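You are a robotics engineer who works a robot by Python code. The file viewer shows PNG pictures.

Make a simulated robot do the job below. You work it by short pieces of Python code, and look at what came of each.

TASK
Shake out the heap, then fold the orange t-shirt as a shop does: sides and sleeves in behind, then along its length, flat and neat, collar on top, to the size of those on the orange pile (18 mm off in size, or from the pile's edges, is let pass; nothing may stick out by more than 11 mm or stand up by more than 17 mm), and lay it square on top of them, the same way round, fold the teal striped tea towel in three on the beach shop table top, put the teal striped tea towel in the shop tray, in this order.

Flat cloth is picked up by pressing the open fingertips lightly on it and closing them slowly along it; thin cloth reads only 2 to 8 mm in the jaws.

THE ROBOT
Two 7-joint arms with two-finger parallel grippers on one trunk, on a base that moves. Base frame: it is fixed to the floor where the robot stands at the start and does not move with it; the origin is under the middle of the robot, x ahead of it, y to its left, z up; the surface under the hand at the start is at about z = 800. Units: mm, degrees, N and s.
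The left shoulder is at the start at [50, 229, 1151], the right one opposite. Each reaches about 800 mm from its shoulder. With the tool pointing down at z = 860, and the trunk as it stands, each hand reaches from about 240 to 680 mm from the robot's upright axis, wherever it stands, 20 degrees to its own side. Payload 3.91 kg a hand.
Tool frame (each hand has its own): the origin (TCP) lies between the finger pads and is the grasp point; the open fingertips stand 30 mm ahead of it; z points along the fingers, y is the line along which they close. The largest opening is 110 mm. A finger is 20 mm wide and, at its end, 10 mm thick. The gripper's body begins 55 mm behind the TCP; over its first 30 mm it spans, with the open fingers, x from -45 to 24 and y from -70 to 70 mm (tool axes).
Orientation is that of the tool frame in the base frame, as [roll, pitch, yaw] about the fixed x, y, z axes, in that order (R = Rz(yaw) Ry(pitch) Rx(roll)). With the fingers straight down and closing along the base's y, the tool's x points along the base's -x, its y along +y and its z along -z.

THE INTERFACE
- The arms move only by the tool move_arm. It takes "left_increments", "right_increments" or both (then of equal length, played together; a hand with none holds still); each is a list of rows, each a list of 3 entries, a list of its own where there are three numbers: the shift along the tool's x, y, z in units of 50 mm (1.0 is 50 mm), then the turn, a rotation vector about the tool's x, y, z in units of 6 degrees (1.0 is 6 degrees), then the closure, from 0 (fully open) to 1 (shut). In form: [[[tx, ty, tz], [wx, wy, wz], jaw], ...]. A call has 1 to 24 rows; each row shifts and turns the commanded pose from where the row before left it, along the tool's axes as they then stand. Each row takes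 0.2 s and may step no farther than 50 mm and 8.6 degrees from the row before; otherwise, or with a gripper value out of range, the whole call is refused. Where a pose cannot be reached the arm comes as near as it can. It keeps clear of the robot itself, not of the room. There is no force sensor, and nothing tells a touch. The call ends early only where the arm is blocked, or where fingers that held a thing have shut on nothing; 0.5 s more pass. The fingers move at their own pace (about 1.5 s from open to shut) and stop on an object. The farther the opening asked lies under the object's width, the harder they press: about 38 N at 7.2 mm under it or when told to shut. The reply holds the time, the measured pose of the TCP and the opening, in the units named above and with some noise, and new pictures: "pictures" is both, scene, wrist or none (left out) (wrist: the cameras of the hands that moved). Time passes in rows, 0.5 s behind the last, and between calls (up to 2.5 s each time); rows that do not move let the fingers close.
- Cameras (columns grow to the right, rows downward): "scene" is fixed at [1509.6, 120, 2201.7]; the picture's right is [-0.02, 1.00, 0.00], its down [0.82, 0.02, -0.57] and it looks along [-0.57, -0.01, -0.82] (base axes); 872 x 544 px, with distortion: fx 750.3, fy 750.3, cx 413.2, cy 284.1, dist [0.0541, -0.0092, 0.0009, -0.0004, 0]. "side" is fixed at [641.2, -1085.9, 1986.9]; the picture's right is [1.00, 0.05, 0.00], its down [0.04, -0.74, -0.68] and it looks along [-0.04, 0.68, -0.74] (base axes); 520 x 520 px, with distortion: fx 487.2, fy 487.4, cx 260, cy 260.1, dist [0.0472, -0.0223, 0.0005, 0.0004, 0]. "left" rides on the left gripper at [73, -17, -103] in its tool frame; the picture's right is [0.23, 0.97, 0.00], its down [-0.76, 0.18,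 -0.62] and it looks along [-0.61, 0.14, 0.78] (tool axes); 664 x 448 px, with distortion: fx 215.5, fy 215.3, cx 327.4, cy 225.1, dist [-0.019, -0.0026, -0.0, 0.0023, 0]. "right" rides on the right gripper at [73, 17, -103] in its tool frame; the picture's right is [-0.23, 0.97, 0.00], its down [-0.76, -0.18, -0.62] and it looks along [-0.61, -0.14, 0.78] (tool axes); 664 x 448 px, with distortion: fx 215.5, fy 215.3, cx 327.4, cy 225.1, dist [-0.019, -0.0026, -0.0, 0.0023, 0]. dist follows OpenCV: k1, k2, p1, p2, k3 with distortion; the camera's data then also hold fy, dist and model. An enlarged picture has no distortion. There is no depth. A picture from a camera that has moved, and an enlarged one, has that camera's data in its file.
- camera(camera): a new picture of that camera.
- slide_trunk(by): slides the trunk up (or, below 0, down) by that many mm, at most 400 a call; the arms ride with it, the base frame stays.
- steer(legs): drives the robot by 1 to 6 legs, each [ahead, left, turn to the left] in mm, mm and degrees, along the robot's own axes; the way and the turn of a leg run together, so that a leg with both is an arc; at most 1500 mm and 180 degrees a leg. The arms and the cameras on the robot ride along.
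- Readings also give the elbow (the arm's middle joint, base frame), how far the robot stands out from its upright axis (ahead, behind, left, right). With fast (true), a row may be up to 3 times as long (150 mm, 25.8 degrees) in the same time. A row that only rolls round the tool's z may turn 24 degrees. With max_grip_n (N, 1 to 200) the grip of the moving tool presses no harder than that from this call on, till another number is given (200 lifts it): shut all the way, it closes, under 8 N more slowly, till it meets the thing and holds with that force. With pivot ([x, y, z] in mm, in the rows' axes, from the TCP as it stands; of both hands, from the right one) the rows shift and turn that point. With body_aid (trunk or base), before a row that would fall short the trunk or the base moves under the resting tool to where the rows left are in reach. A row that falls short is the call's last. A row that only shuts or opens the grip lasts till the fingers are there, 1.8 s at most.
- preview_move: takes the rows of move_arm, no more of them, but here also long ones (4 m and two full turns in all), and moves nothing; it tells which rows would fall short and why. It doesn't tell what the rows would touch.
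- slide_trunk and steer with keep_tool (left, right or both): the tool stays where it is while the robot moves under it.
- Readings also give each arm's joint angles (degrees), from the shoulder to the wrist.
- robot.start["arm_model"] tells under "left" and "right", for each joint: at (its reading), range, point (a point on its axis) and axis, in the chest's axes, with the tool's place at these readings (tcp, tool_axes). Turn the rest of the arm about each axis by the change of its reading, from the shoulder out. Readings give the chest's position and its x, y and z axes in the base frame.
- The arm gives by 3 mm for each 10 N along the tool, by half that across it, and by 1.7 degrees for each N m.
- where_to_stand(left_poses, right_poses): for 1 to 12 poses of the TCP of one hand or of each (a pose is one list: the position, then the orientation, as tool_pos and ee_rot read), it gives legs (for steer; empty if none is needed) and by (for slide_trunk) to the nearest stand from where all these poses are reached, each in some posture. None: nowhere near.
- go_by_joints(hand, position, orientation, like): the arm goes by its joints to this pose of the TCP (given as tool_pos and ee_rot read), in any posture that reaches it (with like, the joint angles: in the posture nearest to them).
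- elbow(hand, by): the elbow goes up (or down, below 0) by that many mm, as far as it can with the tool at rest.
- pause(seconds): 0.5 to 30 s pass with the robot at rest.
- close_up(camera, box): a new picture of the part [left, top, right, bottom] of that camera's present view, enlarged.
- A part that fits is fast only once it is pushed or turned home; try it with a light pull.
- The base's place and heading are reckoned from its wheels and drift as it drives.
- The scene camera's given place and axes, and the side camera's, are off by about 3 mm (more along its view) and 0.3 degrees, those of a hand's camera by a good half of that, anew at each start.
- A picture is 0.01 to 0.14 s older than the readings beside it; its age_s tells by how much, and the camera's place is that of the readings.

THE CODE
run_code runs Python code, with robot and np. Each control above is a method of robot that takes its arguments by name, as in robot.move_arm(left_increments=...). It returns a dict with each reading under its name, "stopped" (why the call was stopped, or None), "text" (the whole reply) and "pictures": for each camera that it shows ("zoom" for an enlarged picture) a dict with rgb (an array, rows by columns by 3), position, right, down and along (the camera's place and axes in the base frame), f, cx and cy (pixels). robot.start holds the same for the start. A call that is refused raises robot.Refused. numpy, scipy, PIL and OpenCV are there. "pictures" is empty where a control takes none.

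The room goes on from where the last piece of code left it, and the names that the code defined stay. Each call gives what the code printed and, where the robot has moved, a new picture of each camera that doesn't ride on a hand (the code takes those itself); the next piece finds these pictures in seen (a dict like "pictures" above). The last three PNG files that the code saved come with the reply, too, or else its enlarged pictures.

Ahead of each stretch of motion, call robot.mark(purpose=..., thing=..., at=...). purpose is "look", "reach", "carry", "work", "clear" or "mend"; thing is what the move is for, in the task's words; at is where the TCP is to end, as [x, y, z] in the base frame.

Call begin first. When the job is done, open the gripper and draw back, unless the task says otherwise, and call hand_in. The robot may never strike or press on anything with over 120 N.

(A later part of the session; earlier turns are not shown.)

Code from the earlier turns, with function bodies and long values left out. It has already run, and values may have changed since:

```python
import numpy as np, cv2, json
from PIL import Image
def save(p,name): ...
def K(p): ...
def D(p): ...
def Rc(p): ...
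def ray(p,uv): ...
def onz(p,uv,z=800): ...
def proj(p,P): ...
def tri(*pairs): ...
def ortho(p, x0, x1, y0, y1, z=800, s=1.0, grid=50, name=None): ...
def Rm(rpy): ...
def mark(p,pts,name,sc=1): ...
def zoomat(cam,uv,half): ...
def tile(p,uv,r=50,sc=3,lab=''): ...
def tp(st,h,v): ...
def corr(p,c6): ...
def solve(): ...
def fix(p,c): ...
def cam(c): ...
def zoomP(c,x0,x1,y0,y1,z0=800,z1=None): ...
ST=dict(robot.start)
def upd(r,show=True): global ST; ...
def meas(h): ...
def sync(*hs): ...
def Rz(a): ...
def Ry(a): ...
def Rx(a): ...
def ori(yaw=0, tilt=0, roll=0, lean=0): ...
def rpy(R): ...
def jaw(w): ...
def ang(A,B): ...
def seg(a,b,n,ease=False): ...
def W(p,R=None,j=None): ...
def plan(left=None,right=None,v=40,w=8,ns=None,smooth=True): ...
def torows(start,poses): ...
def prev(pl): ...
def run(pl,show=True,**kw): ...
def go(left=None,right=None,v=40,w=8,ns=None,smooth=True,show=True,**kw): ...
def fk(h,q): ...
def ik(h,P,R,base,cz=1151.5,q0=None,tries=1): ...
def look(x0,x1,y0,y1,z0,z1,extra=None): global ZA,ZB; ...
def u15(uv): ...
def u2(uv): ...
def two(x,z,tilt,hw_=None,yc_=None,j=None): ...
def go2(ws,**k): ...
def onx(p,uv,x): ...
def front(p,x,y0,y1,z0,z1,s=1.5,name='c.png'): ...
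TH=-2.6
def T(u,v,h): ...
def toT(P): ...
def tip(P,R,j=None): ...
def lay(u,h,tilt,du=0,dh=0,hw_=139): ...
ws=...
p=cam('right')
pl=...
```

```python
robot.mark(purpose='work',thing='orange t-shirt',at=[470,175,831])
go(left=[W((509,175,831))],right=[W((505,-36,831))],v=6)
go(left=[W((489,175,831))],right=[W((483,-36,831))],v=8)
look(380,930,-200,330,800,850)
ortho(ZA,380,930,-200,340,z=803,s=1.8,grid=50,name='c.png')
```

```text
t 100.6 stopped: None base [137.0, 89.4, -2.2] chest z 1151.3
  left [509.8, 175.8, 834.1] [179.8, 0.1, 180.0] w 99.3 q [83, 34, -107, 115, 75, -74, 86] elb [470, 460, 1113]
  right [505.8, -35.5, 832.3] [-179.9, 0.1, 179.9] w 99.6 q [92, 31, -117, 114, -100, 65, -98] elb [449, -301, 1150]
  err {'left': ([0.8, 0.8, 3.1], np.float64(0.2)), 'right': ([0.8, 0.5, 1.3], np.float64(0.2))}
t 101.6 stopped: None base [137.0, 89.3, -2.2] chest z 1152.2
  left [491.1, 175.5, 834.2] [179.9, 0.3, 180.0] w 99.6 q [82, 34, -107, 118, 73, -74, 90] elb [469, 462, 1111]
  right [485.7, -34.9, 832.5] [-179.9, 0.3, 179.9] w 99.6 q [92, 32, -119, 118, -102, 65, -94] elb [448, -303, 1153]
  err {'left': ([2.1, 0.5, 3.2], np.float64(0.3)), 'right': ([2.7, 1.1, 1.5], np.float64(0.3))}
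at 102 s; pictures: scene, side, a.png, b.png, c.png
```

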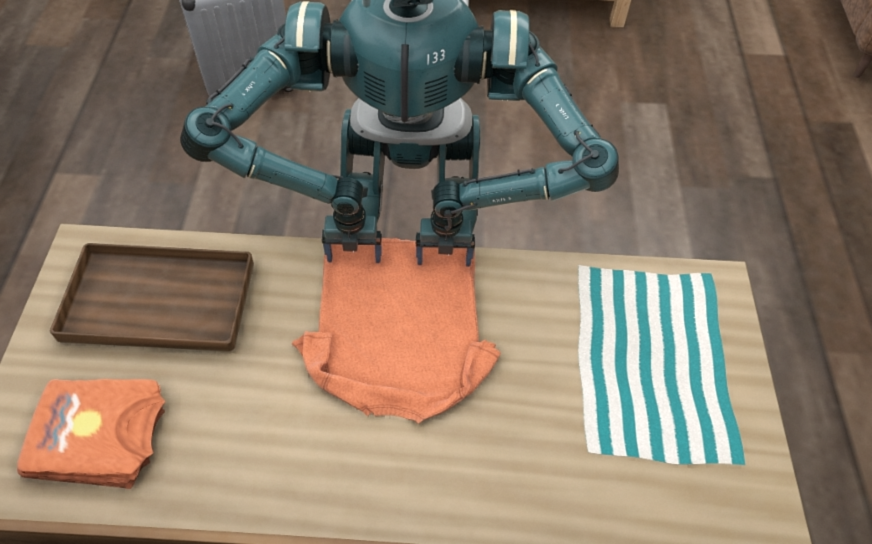

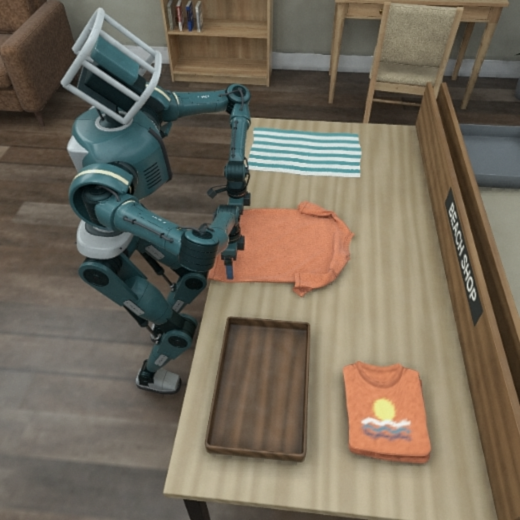

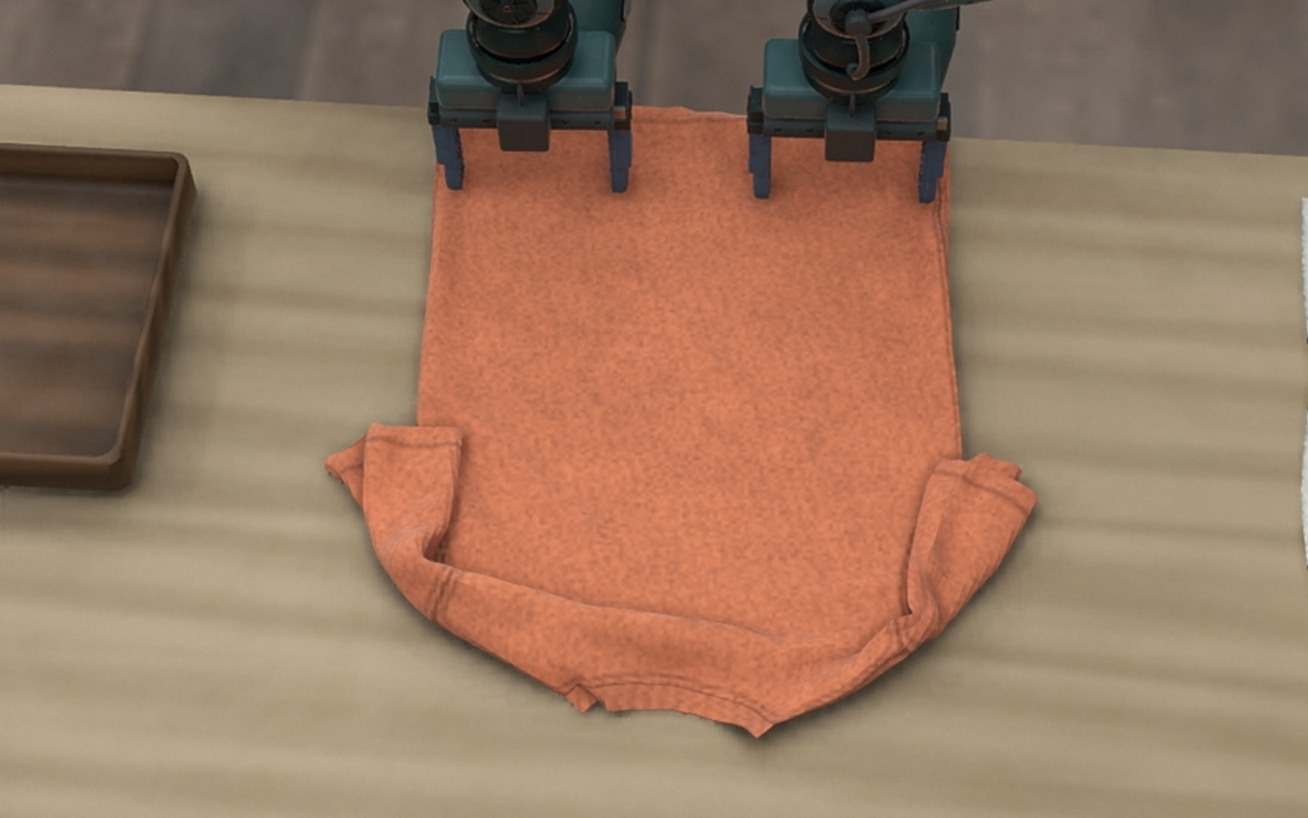

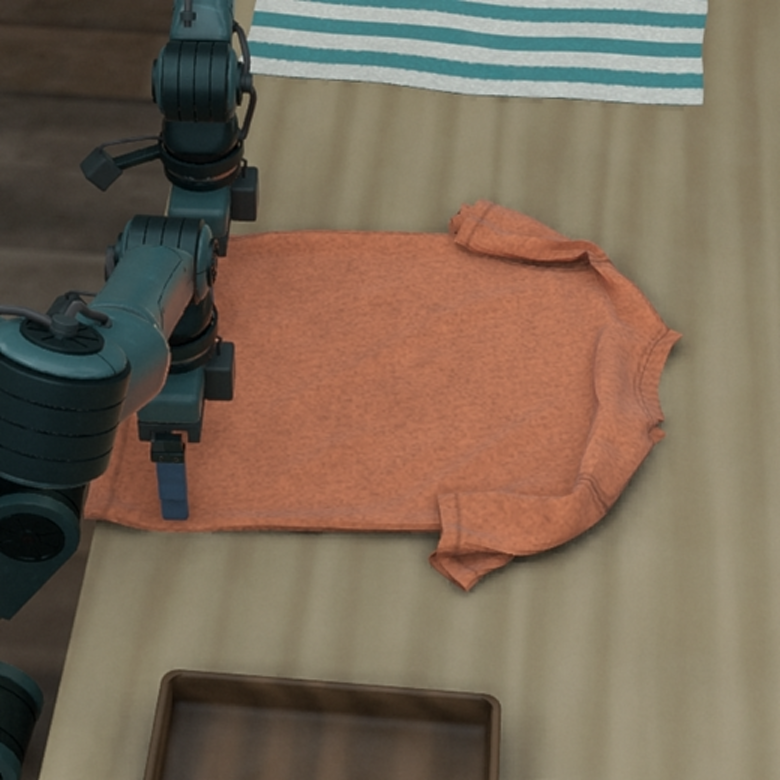

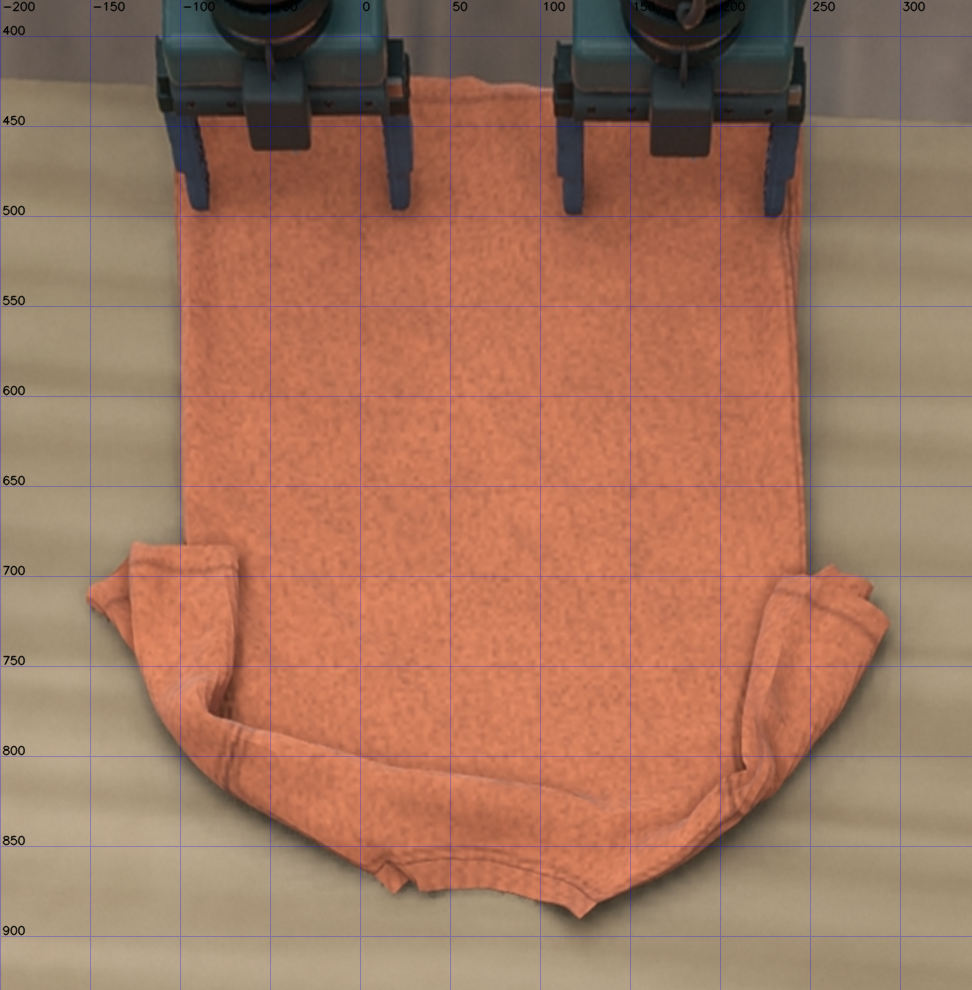

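```python
go(left=[W((473,175,832))],right=[W((459,-36,830.5))],v=8)
look(380,930,-200,330,800,850)
ortho(ZA,380,930,-200,340,z=803,s=1.8,grid=50,name='c.png')
pl_=cam('left');pr_=cam('right');Image.fromarray(cv2.resize(np.hstack([pr_['rgb'][:300],pl_['rgb'][:300]]),None,fx=1.2,fy=1.2,interpolation=cv2.INTER_CUBIC)).save('a.png')
```

```text
t 103.6 stopped: None base [137.0, 89.4, -2.2] chest z 1152.1
  left [474.8, 175.4, 834.0] [179.9, 0.3, 180.0] w 99.6 q [82, 35, -108, 121, 72, -75, 92] elb [467, 464, 1108]
  right [461.3, -35.4, 832.4] [-179.9, 0.3, 179.9] w 99.6 q [92, 32, -119, 123, -105, 66, -89] elb [445, -307, 1151]
  err {'left': ([1.8, 0.4, 2.0], np.float64(0.3)), 'right': ([2.3, 0.6, 1.9], np.float64(0.3))}
at 104 s; pictures: scene, side, b.png, c.png, a.png
```

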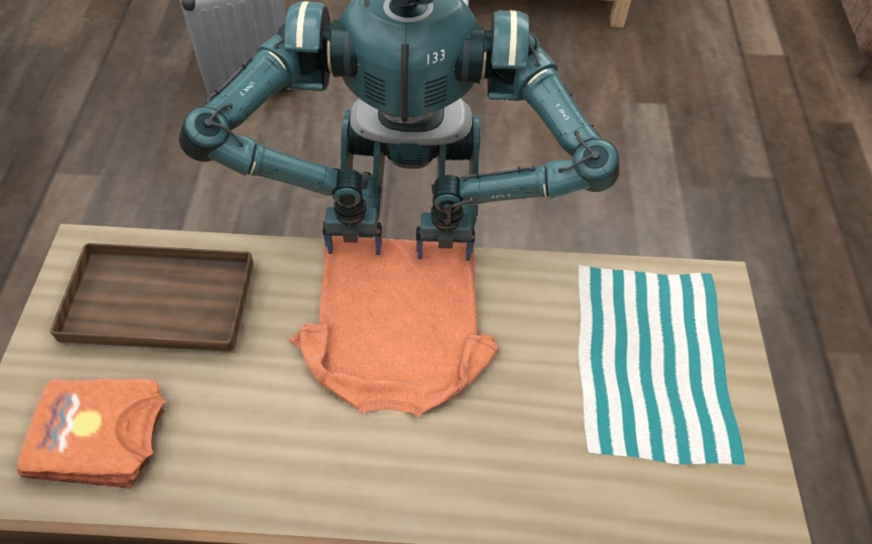

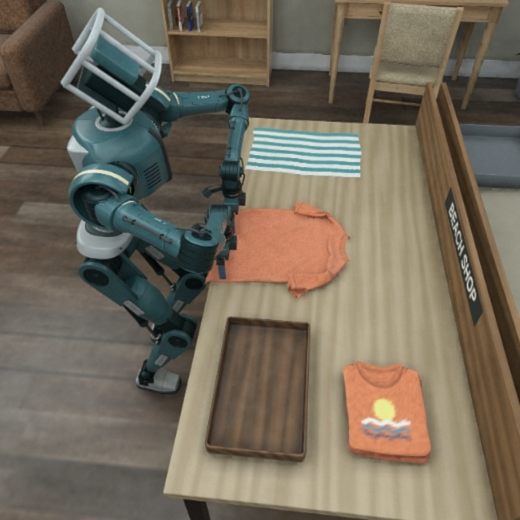

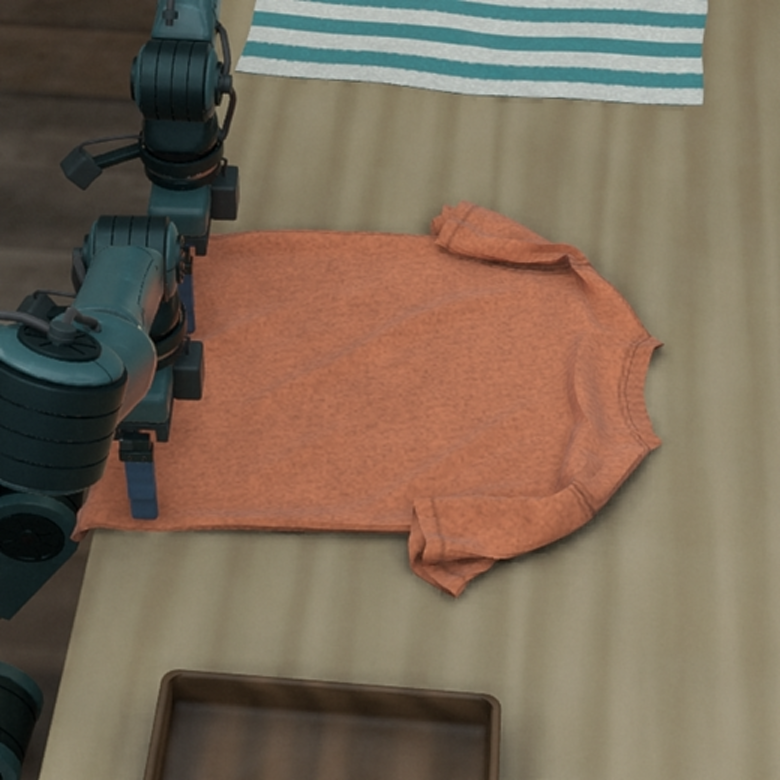

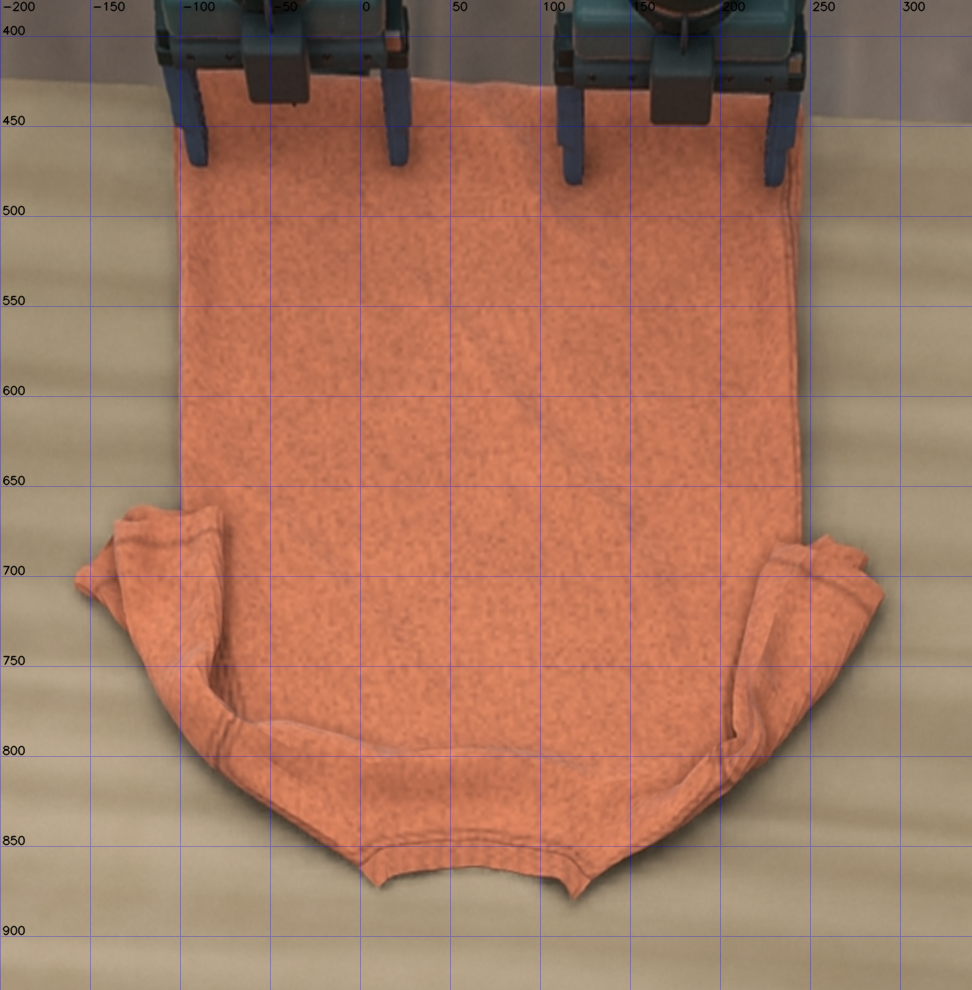

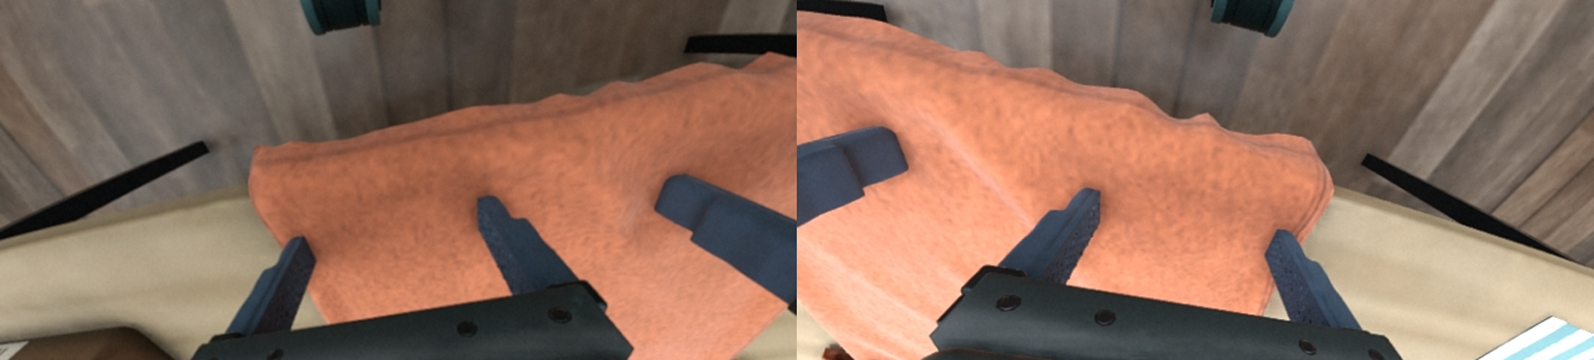

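```python
zc=zoomP('side',385,470,-130,-40,760,810)
zr=zoomat('right',(215,130),60);zl=zoomat('left',(430,125),60)
Image.fromarray(np.vstack([np.hstack([zr['rgb'],zl['rgb']]),np.hstack([zc['rgb'],np.zeros((520,808,3),np.uint8)])])).save('a.png')
ZC,ZR,ZL=zc,zr,zl
sa=zoomP('scene',650,830,-180,-40,800,830);sb=zoomP('side',650,830,-180,-40,800,830)
sc=zoomP('scene',660,840,180,320,800,830);sd=zoomP('side',660,840,180,320,800,830)
def pair(a,b):return np.hstack([a['rgb'][:520],b['rgb']])
Image.fromarray(pair(sa,sb)).save('b.png');Image.fromarray(pair(sc,sd)).save('c.png')
```

```text
at 104 s; pictures: a.png, b.png, c.png
```

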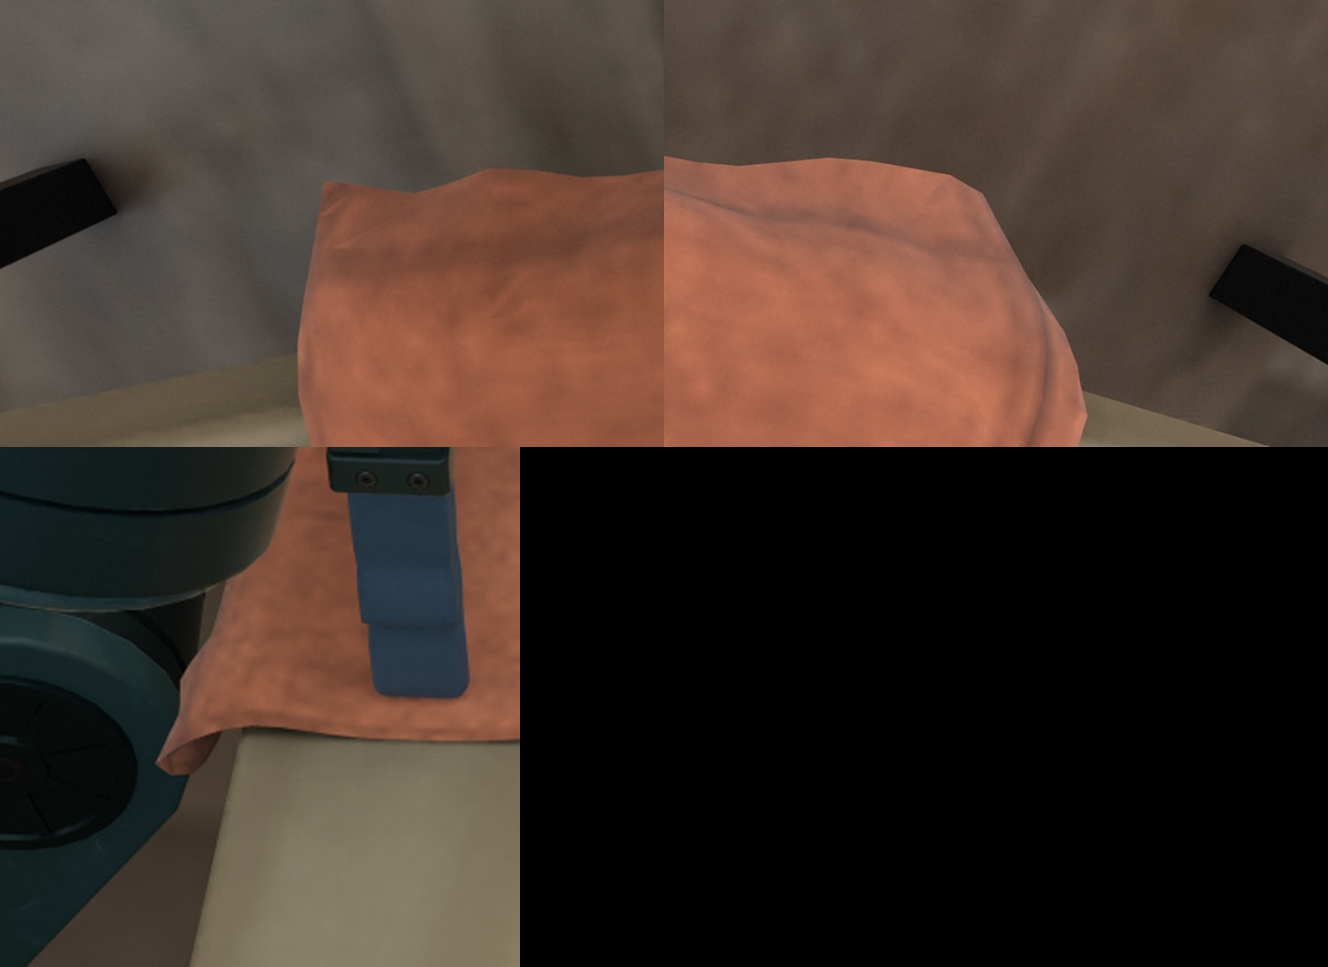

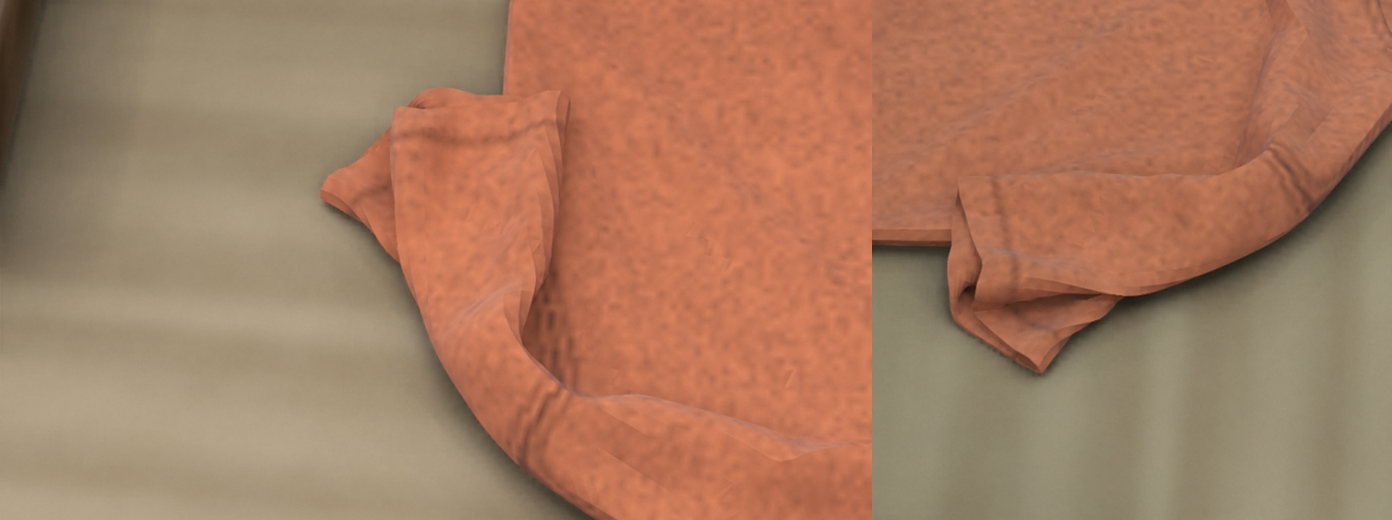

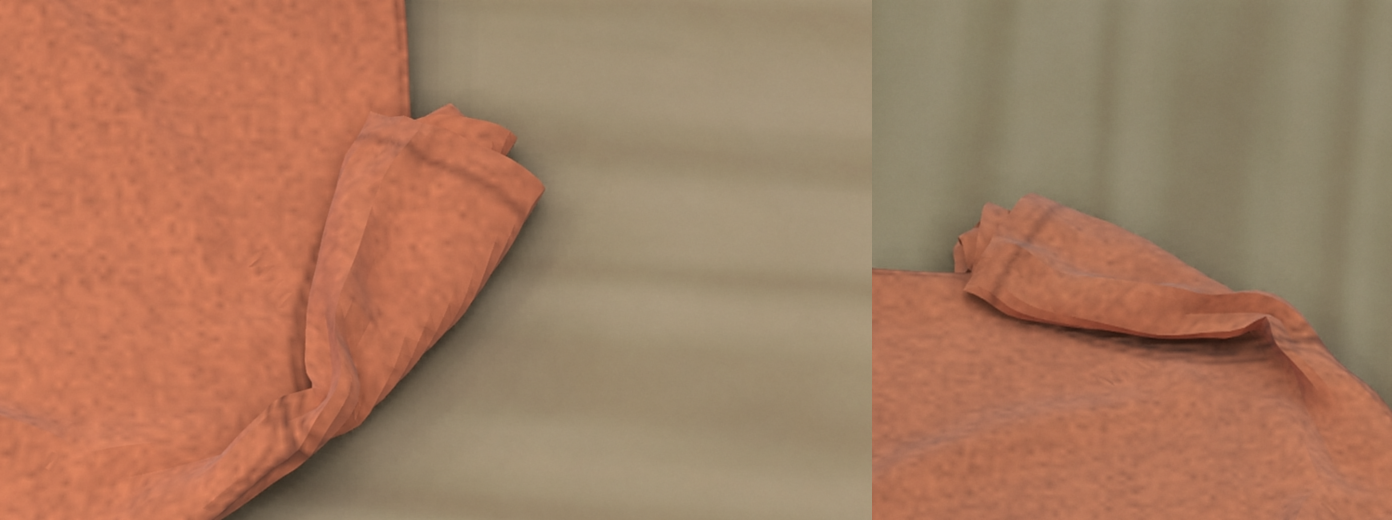

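```python
print('hem corner',tri((ZR,(325,183)),(ZC,(157,315))))
print('R inner',tri((sa,(560,92)),(sb,(88,178))),'R outer',tri((sa,(396,110)),(sb,(103,298))),tri((sa,(412,104)),(sb,(110,262))),'R low',tri((sa,(321,195)),(sb,(171,373))))
print('R stitch outer',tri((sa,(393,135)),(sb,(140,295))),'shoulder',tri((sa,(520,458)),(sb,(440,213))),'ridge',tri((sa,(565,390)),(sb,(400,145))))
print('L outer',tri((sc,(545,185)),(sd,(156,196))),'L inner',tri((sc,(370,112)),(sd,(93,290))),'L low',tri((sc,(517,135)),(sd,(114,204))),'shoulder',tri((sc,(305,458)),(sd,(447,338))))
b=ST['robot x, y, heading']
for P,R in [((715,278,833),ori(0,0)),((715,278,833),ori(0,20)),((760,335,840),ori(0,20)),((750,0,845),ori(0,25)),((750,0,845),ori(0,25,0,20)),((750,0,845),ori(0,35,0,30)),((750,160,980),ori(0,25))]:
    print('L',P,ik('left',P,R,b),ik('left',P,R,(190,89,-2.2)))
for P,R in [((462,230,831),ori(0)),((462,100,840),ori(0,0,0,30)),((462,166,900),ori(0))]:
    print('R',P,ik('right',P,R,b),ik('right',P,R,(190,89,-2.2)))
```

```text
hem corner (array([404.2, -98.9, 783.5]), [0.3, 0.3])
R inner (array([673.1, -76.6, 821.5]), [0.1, 0.1]) R outer (array([ 679.6, -133.5,  817.5]), [0.4, 0.4]) (array([ 682.6, -125.7,  828.7]), [0.8, 0.8]) R low (array([ 706.5, -158.3,  804.2]), [0.5, 0.5])
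R stitch outer (array([ 692.9, -133.3,  821. ]), [1.5, 1.5]) shoulder (array([811.2, -79.4, 813.3]), [1.1, 1.1]) ridge (array([795. , -63.4, 833.5]), [0.1, 0.1])
L outer (array([711.9, 291.6, 808.7]), [0.6, 0.6]) L inner (array([686.8, 230.8, 812.6]), [0.0, 0.0]) L low (array([694.7, 282. , 812.5]), [0.1, 0.1]) shoulder (array([822.1, 206.3, 816. ]), [0.7, 0.7])
L (715, 278, 833) (0.0, [75, 30, -88, 65, 80, -80, 38], [470.0, 443.0, 1080.0]) (0.0, [75, 38, -90, 82, 79, -79, 48], [503.0, 482.0, 1084.0])
L (715, 278, 833) (0.0, [66, 39, -80, 85, 56, -70, 51], [436.0, 486.0, 1052.0]) (0.0, [65, 45, -82, 99, 54, -72, 60], [468.0, 513.0, 1054.0])
L (760, 335, 840) (0.0, [66, 39, -75, 72, 61, -68, 37], [437.0, 486.0, 1055.0]) (0.0, [64, 47, -77, 88, 59, -69, 46], [462.0, 521.0, 1058.0])
L (750, 0, 845) (0.0, [72, -11, -84, 41, 50, -69, 59], [480.0, 229.0, 1061.0]) (0.0, [71, -3, -88, 62, 48, -75, 72], [540.0, 269.0, 1054.0])
L (750, 0, 845) (16.6, [73, -23, -90, 24, 45, -77, 61], [456.0, 167.0, 1072.0]) (0.0, [72, -19, -90, 38, 44, -88, 69], [516.0, 184.0, 1063.0])
L (750, 0, 845) (27.3, [70, -23, -90, 28, 30, -82, 71], [451.0, 167.0, 1056.0]) (7.3, [68, -23, -90, 36, 29, -93, 75], [500.0, 167.0, 1047.0])
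L (750, 160, 980) (0.0, [90, 22, -90, 78, 69, -77, 61], [494.0, 404.0, 1152.0]) (0.0, [93, 27, -94, 93, 69, -78, 71], [537.0, 430.0, 1165.0])
R (462, 230, 831) (0.0, [76, -13, -101, 82, -103, 81, -85], [469.0, -66.0, 1075.0]) (0.0, [75, -14, -102, 91, -105, 82, -75], [519.0, -61.0, 1068.0])
R (462, 100, 840) (0.0, [63, 31, -91, 117, -115, 58, -96], [419.0, -292.0, 1025.0]) (0.0, [58, 32, -91, 126, -124, 62, -87], [458.0, -296.0, 1006.0])
R (462, 166, 900) (0.0, [91, -1, -102, 100, -91, 78, -81], [488.0, -127.0, 1154.0]) (0.0, [92, -3, -103, 108, -93, 78, -71], [541.0, -117.0, 1155.0])
at 104 s; pictures: none, as the robot has not moved
```

```python
robot.mark(purpose='reach',thing='orange t-shirt',at=[712,282,895])
pl=plan(left=[W((476,176,865)),W((660,298,897),ori(0,10),jaw(40))],right=[W((462,-36,865)),W((640,-108,905),ori(0,10),jaw(40))],v=[18,38])
prev(pl);run(pl,show=False)
upd(robot.steer(legs=[[50,-14,0]]));sync()
pl_=cam('left');pr_=cam('right')
ZL=zoomat('left',proj(pl_,[[705,265,812]])[0],100);ZR=zoomat('right',proj(pr_,[[690,-115,815]])[0],100)
Image.fromarray(cv2.resize(ZL['rgb'],None,fx=2,fy=2,interpolation=cv2.INTER_CUBIC)).save('a.png');Image.fromarray(cv2.resize(ZR['rgb'],None,fx=2,fy=2,interpolation=cv2.INTER_CUBIC)).save('b.png')
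z=zoomP('scene',640,900,-190,330,800,900)
mark(z,[tp(ST,h,(-10,sy*(ST[h+'_width']/2+5),30)) for h in('left','right') for sy in(-1,1)],'c.png',1.5)
```

```text
8 rows: every row is in reach
t 108.1 stopped: None base [184.5, 69.0, -2.7] chest z 1152.0
  left [710.5, 283.1, 897.0] [-180.0, 9.8, 179.8] w 41.1 q [91, 47, -103, 97, 81, -71, 54] elb [483, 502, 1150]
  right [691.1, -123.3, 905.0] [179.9, 9.9, -180.0] w 39.8 q [99, 38, -114, 97, -93, 66, -122] elb [478, -345, 1186]
at 108 s; pictures: scene, side, a.png, b.png, c.png
```

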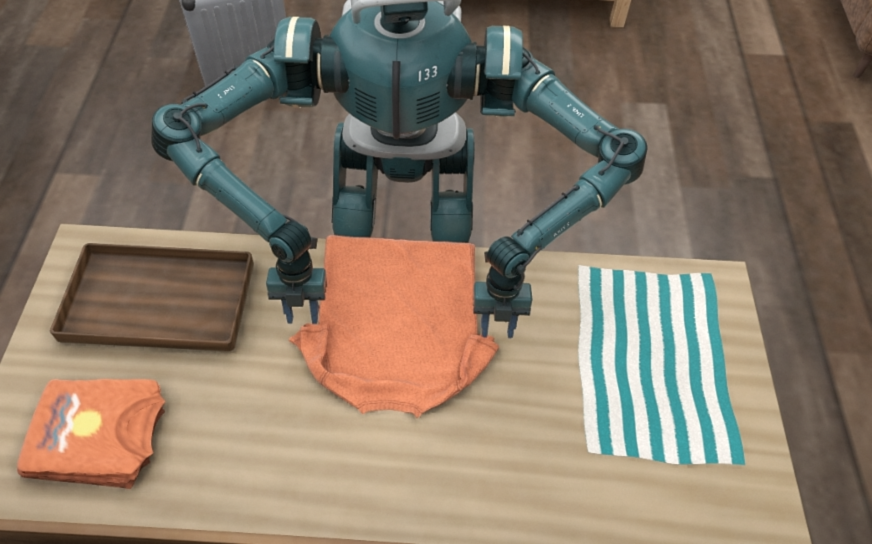

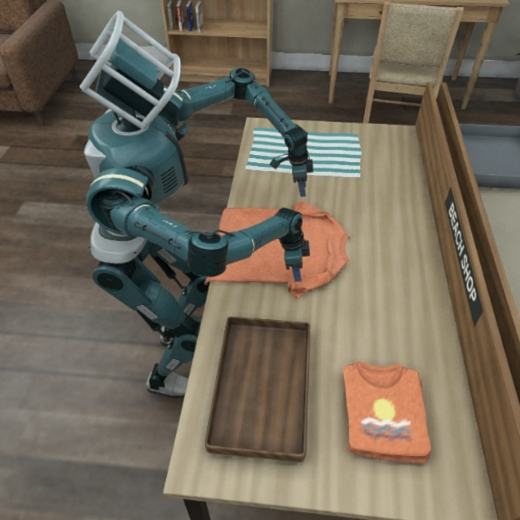

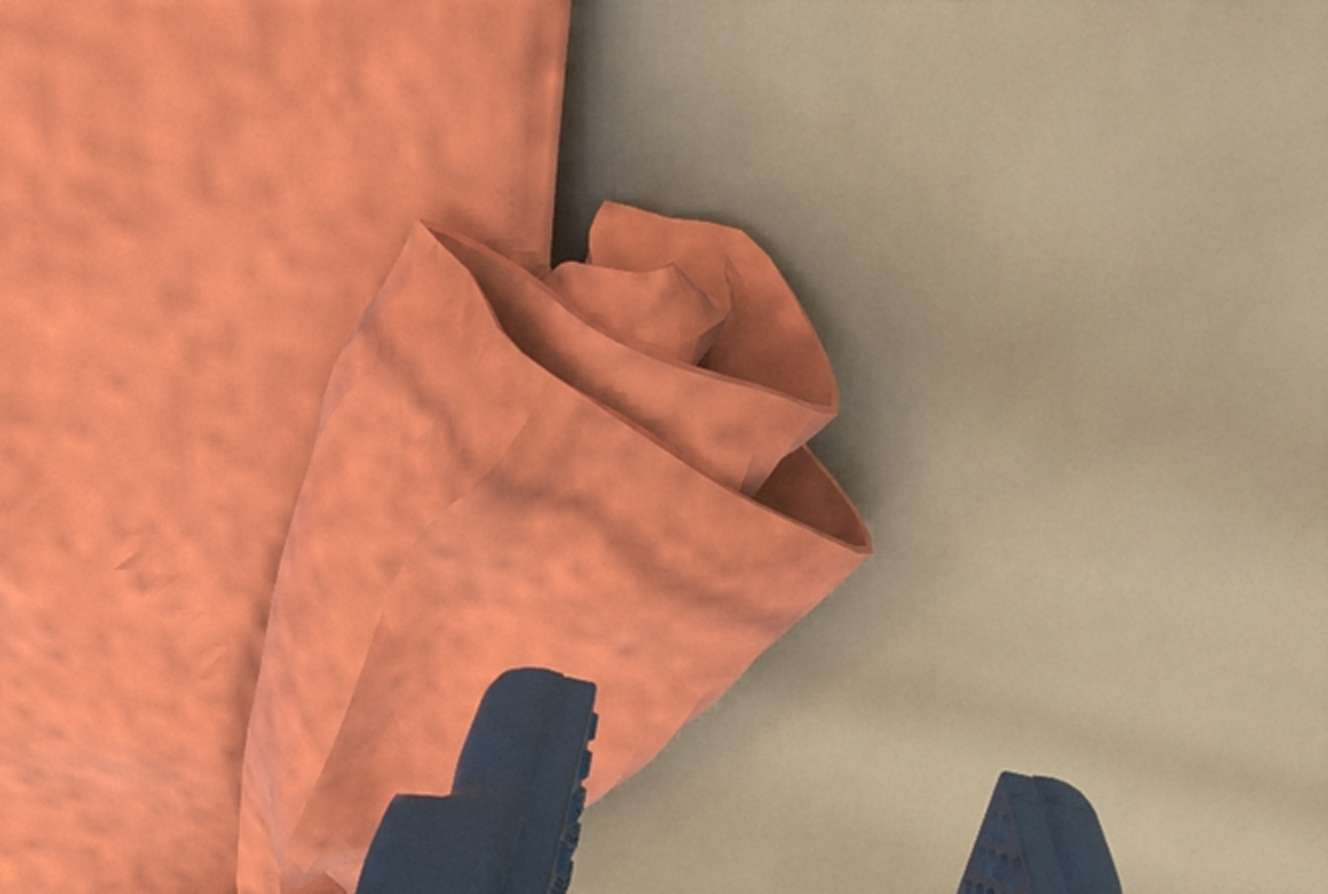

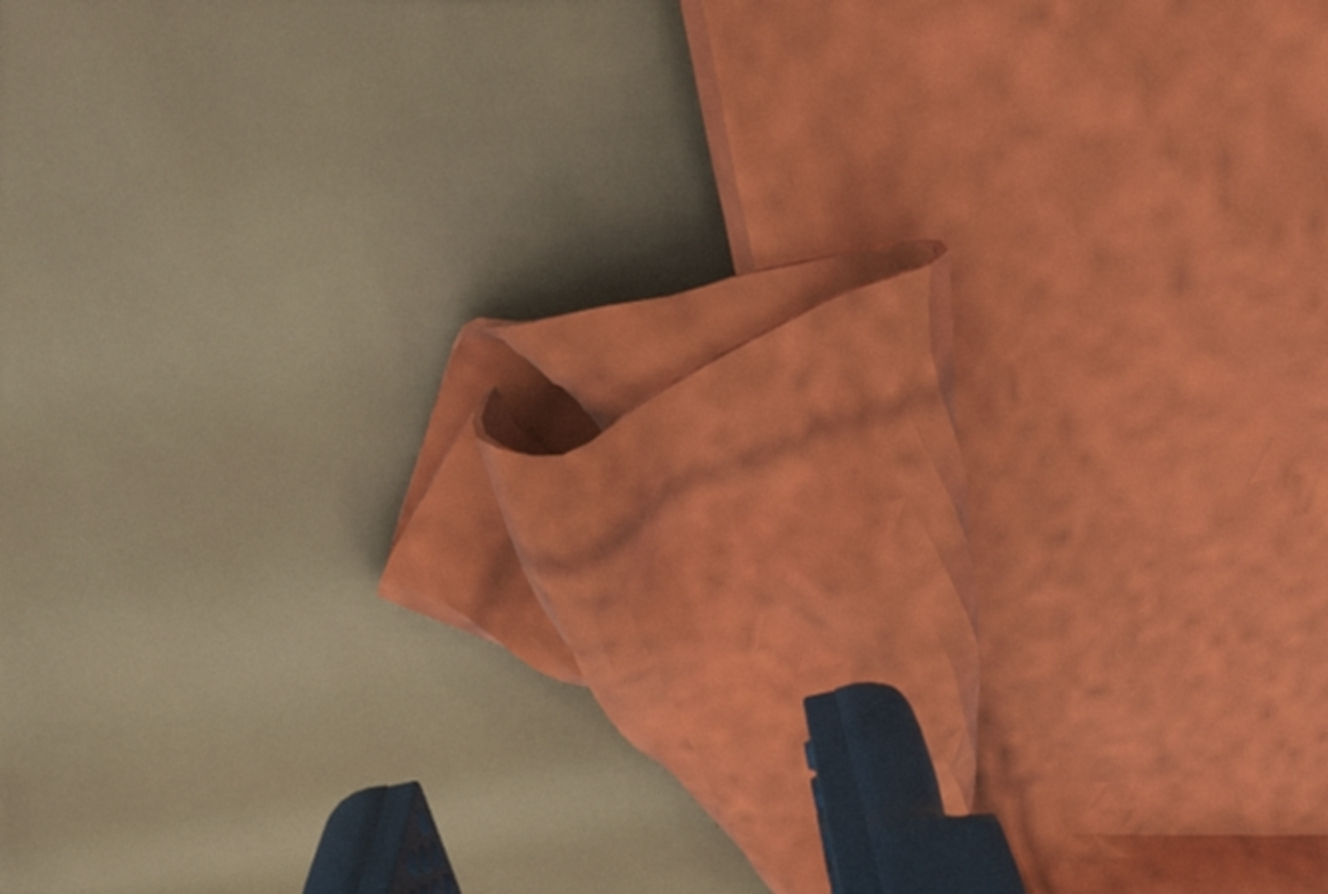

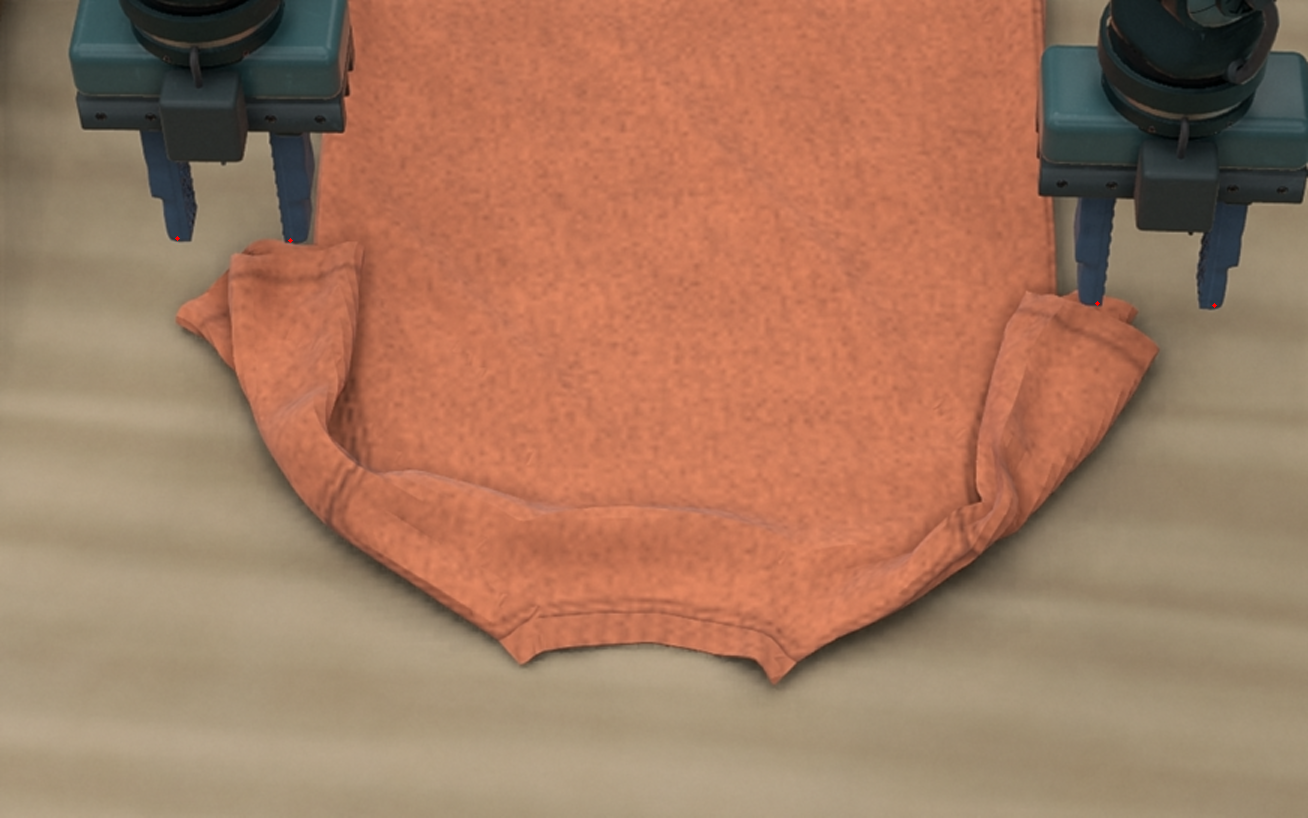

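```python
robot.mark(purpose='reach',thing='orange t-shirt',at=[698,234,839])
Rl=ori(0,10,-10);Rr=ori(0,10,0)
go(left=[tip((703,236,838),Rl,jaw(30)),tip((703,234,809.5),Rl)],right=[tip((689,-88,842),Rr,jaw(32)),tip((689,-86,812),Rr)],v=[16,11],show=False)
go(left=[W(None,None,1)],right=[W(None,None,1)],ns=[1],max_grip_n=15)
robot.mark(purpose='work',thing='orange t-shirt',at=[735,305,870])
go(left=[tip((712,250,850),ori(0,10,-20)),tip((740,300,842),ori(0,12,-42))],right=[tip((700,-105,855),ori(0,10,14)),tip((738,-160,842),ori(0,12,42))],v=16)
look(620,920,-230,380,800,860)
```

```text
t 112.9 stopped: None base [184.8, 69.0, -2.7] chest z 1151.9
  left [698.0, 234.1, 839.4] [178.3, 9.9, 169.9] w 3.1 q [85, 40, -106, 96, 74, -67, 53] elb [506, 470, 1124]
  right [683.5, -86.0, 841.8] [179.9, 10.0, -179.9] w 3.4 q [92, 31, -115, 94, -100, 61, -115] elb [500, -315, 1153]
  err {'left': ([0.2, 0.1, 0.4], np.float64(0.1)), 'right': ([-0.3, 0.0, 0.3], np.float64(0.2))}
t 115.2 stopped: None base [184.8, 69.0, -2.7] chest z 1152.3
  left [734.4, 299.4, 871.2] [171.9, 9.1, 136.9] w 3.1 q [90, 46, -107, 91, 80, -65, 9] elb [486, 498, 1145]
  right [731.4, -159.3, 870.9] [-171.9, 9.3, -137.3] w 3.4 q [96, 37, -117, 87, -93, 58, -172] elb [482, -342, 1172]
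  err {'left': ([0.6, -0.6, -0.1], np.float64(0.5)), 'right': ([-0.4, 0.7, -0.4], np.float64(0.4))}
at 116 s; pictures: scene, side, a.png, b.png
```

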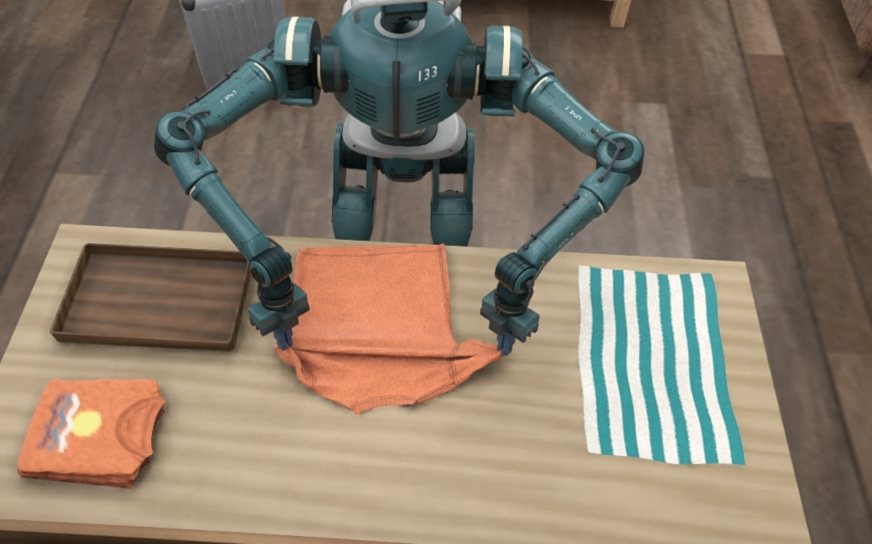

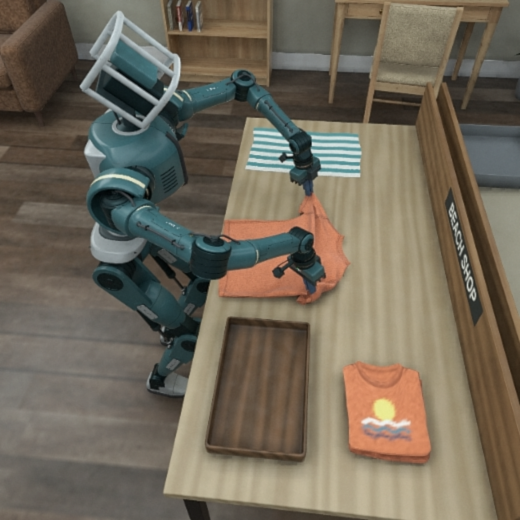

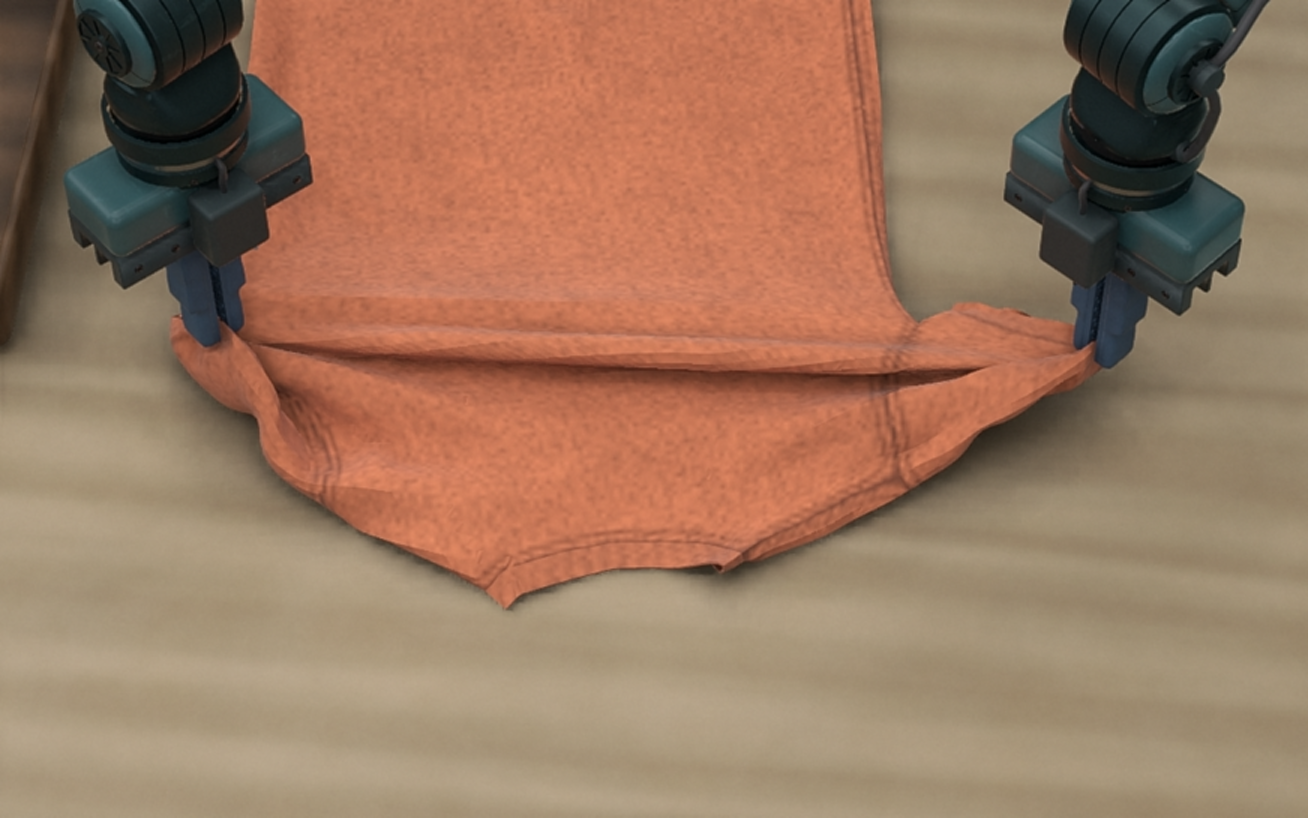

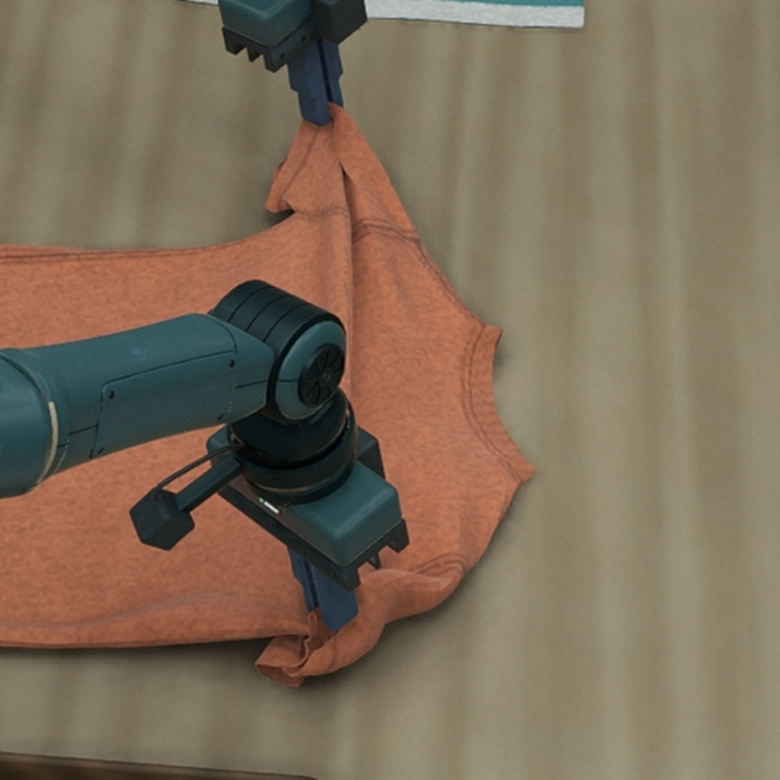

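```python
pr_=cam('right');ZR=zoomat('right',proj(pr_,[[735,-160,825]])[0],120)
Image.fromarray(cv2.resize(ZR['rgb'],None,fx=2,fy=2,interpolation=cv2.INTER_CUBIC)).save('a.png')
sa=zoomP('scene',680,850,-210,-70,800,850);sb=zoomP('side',670,840,-210,-70,800,850)
Image.fromarray(pair(sa,sb)).save('b.png')
z=zoomP('scene',400,930,-220,350,800,850);ortho(z,390,930,-220,350,z=803,s=1.7,grid=50,name='c.png')
```

```text
at 116 s; pictures: a.png, b.png, c.png
```

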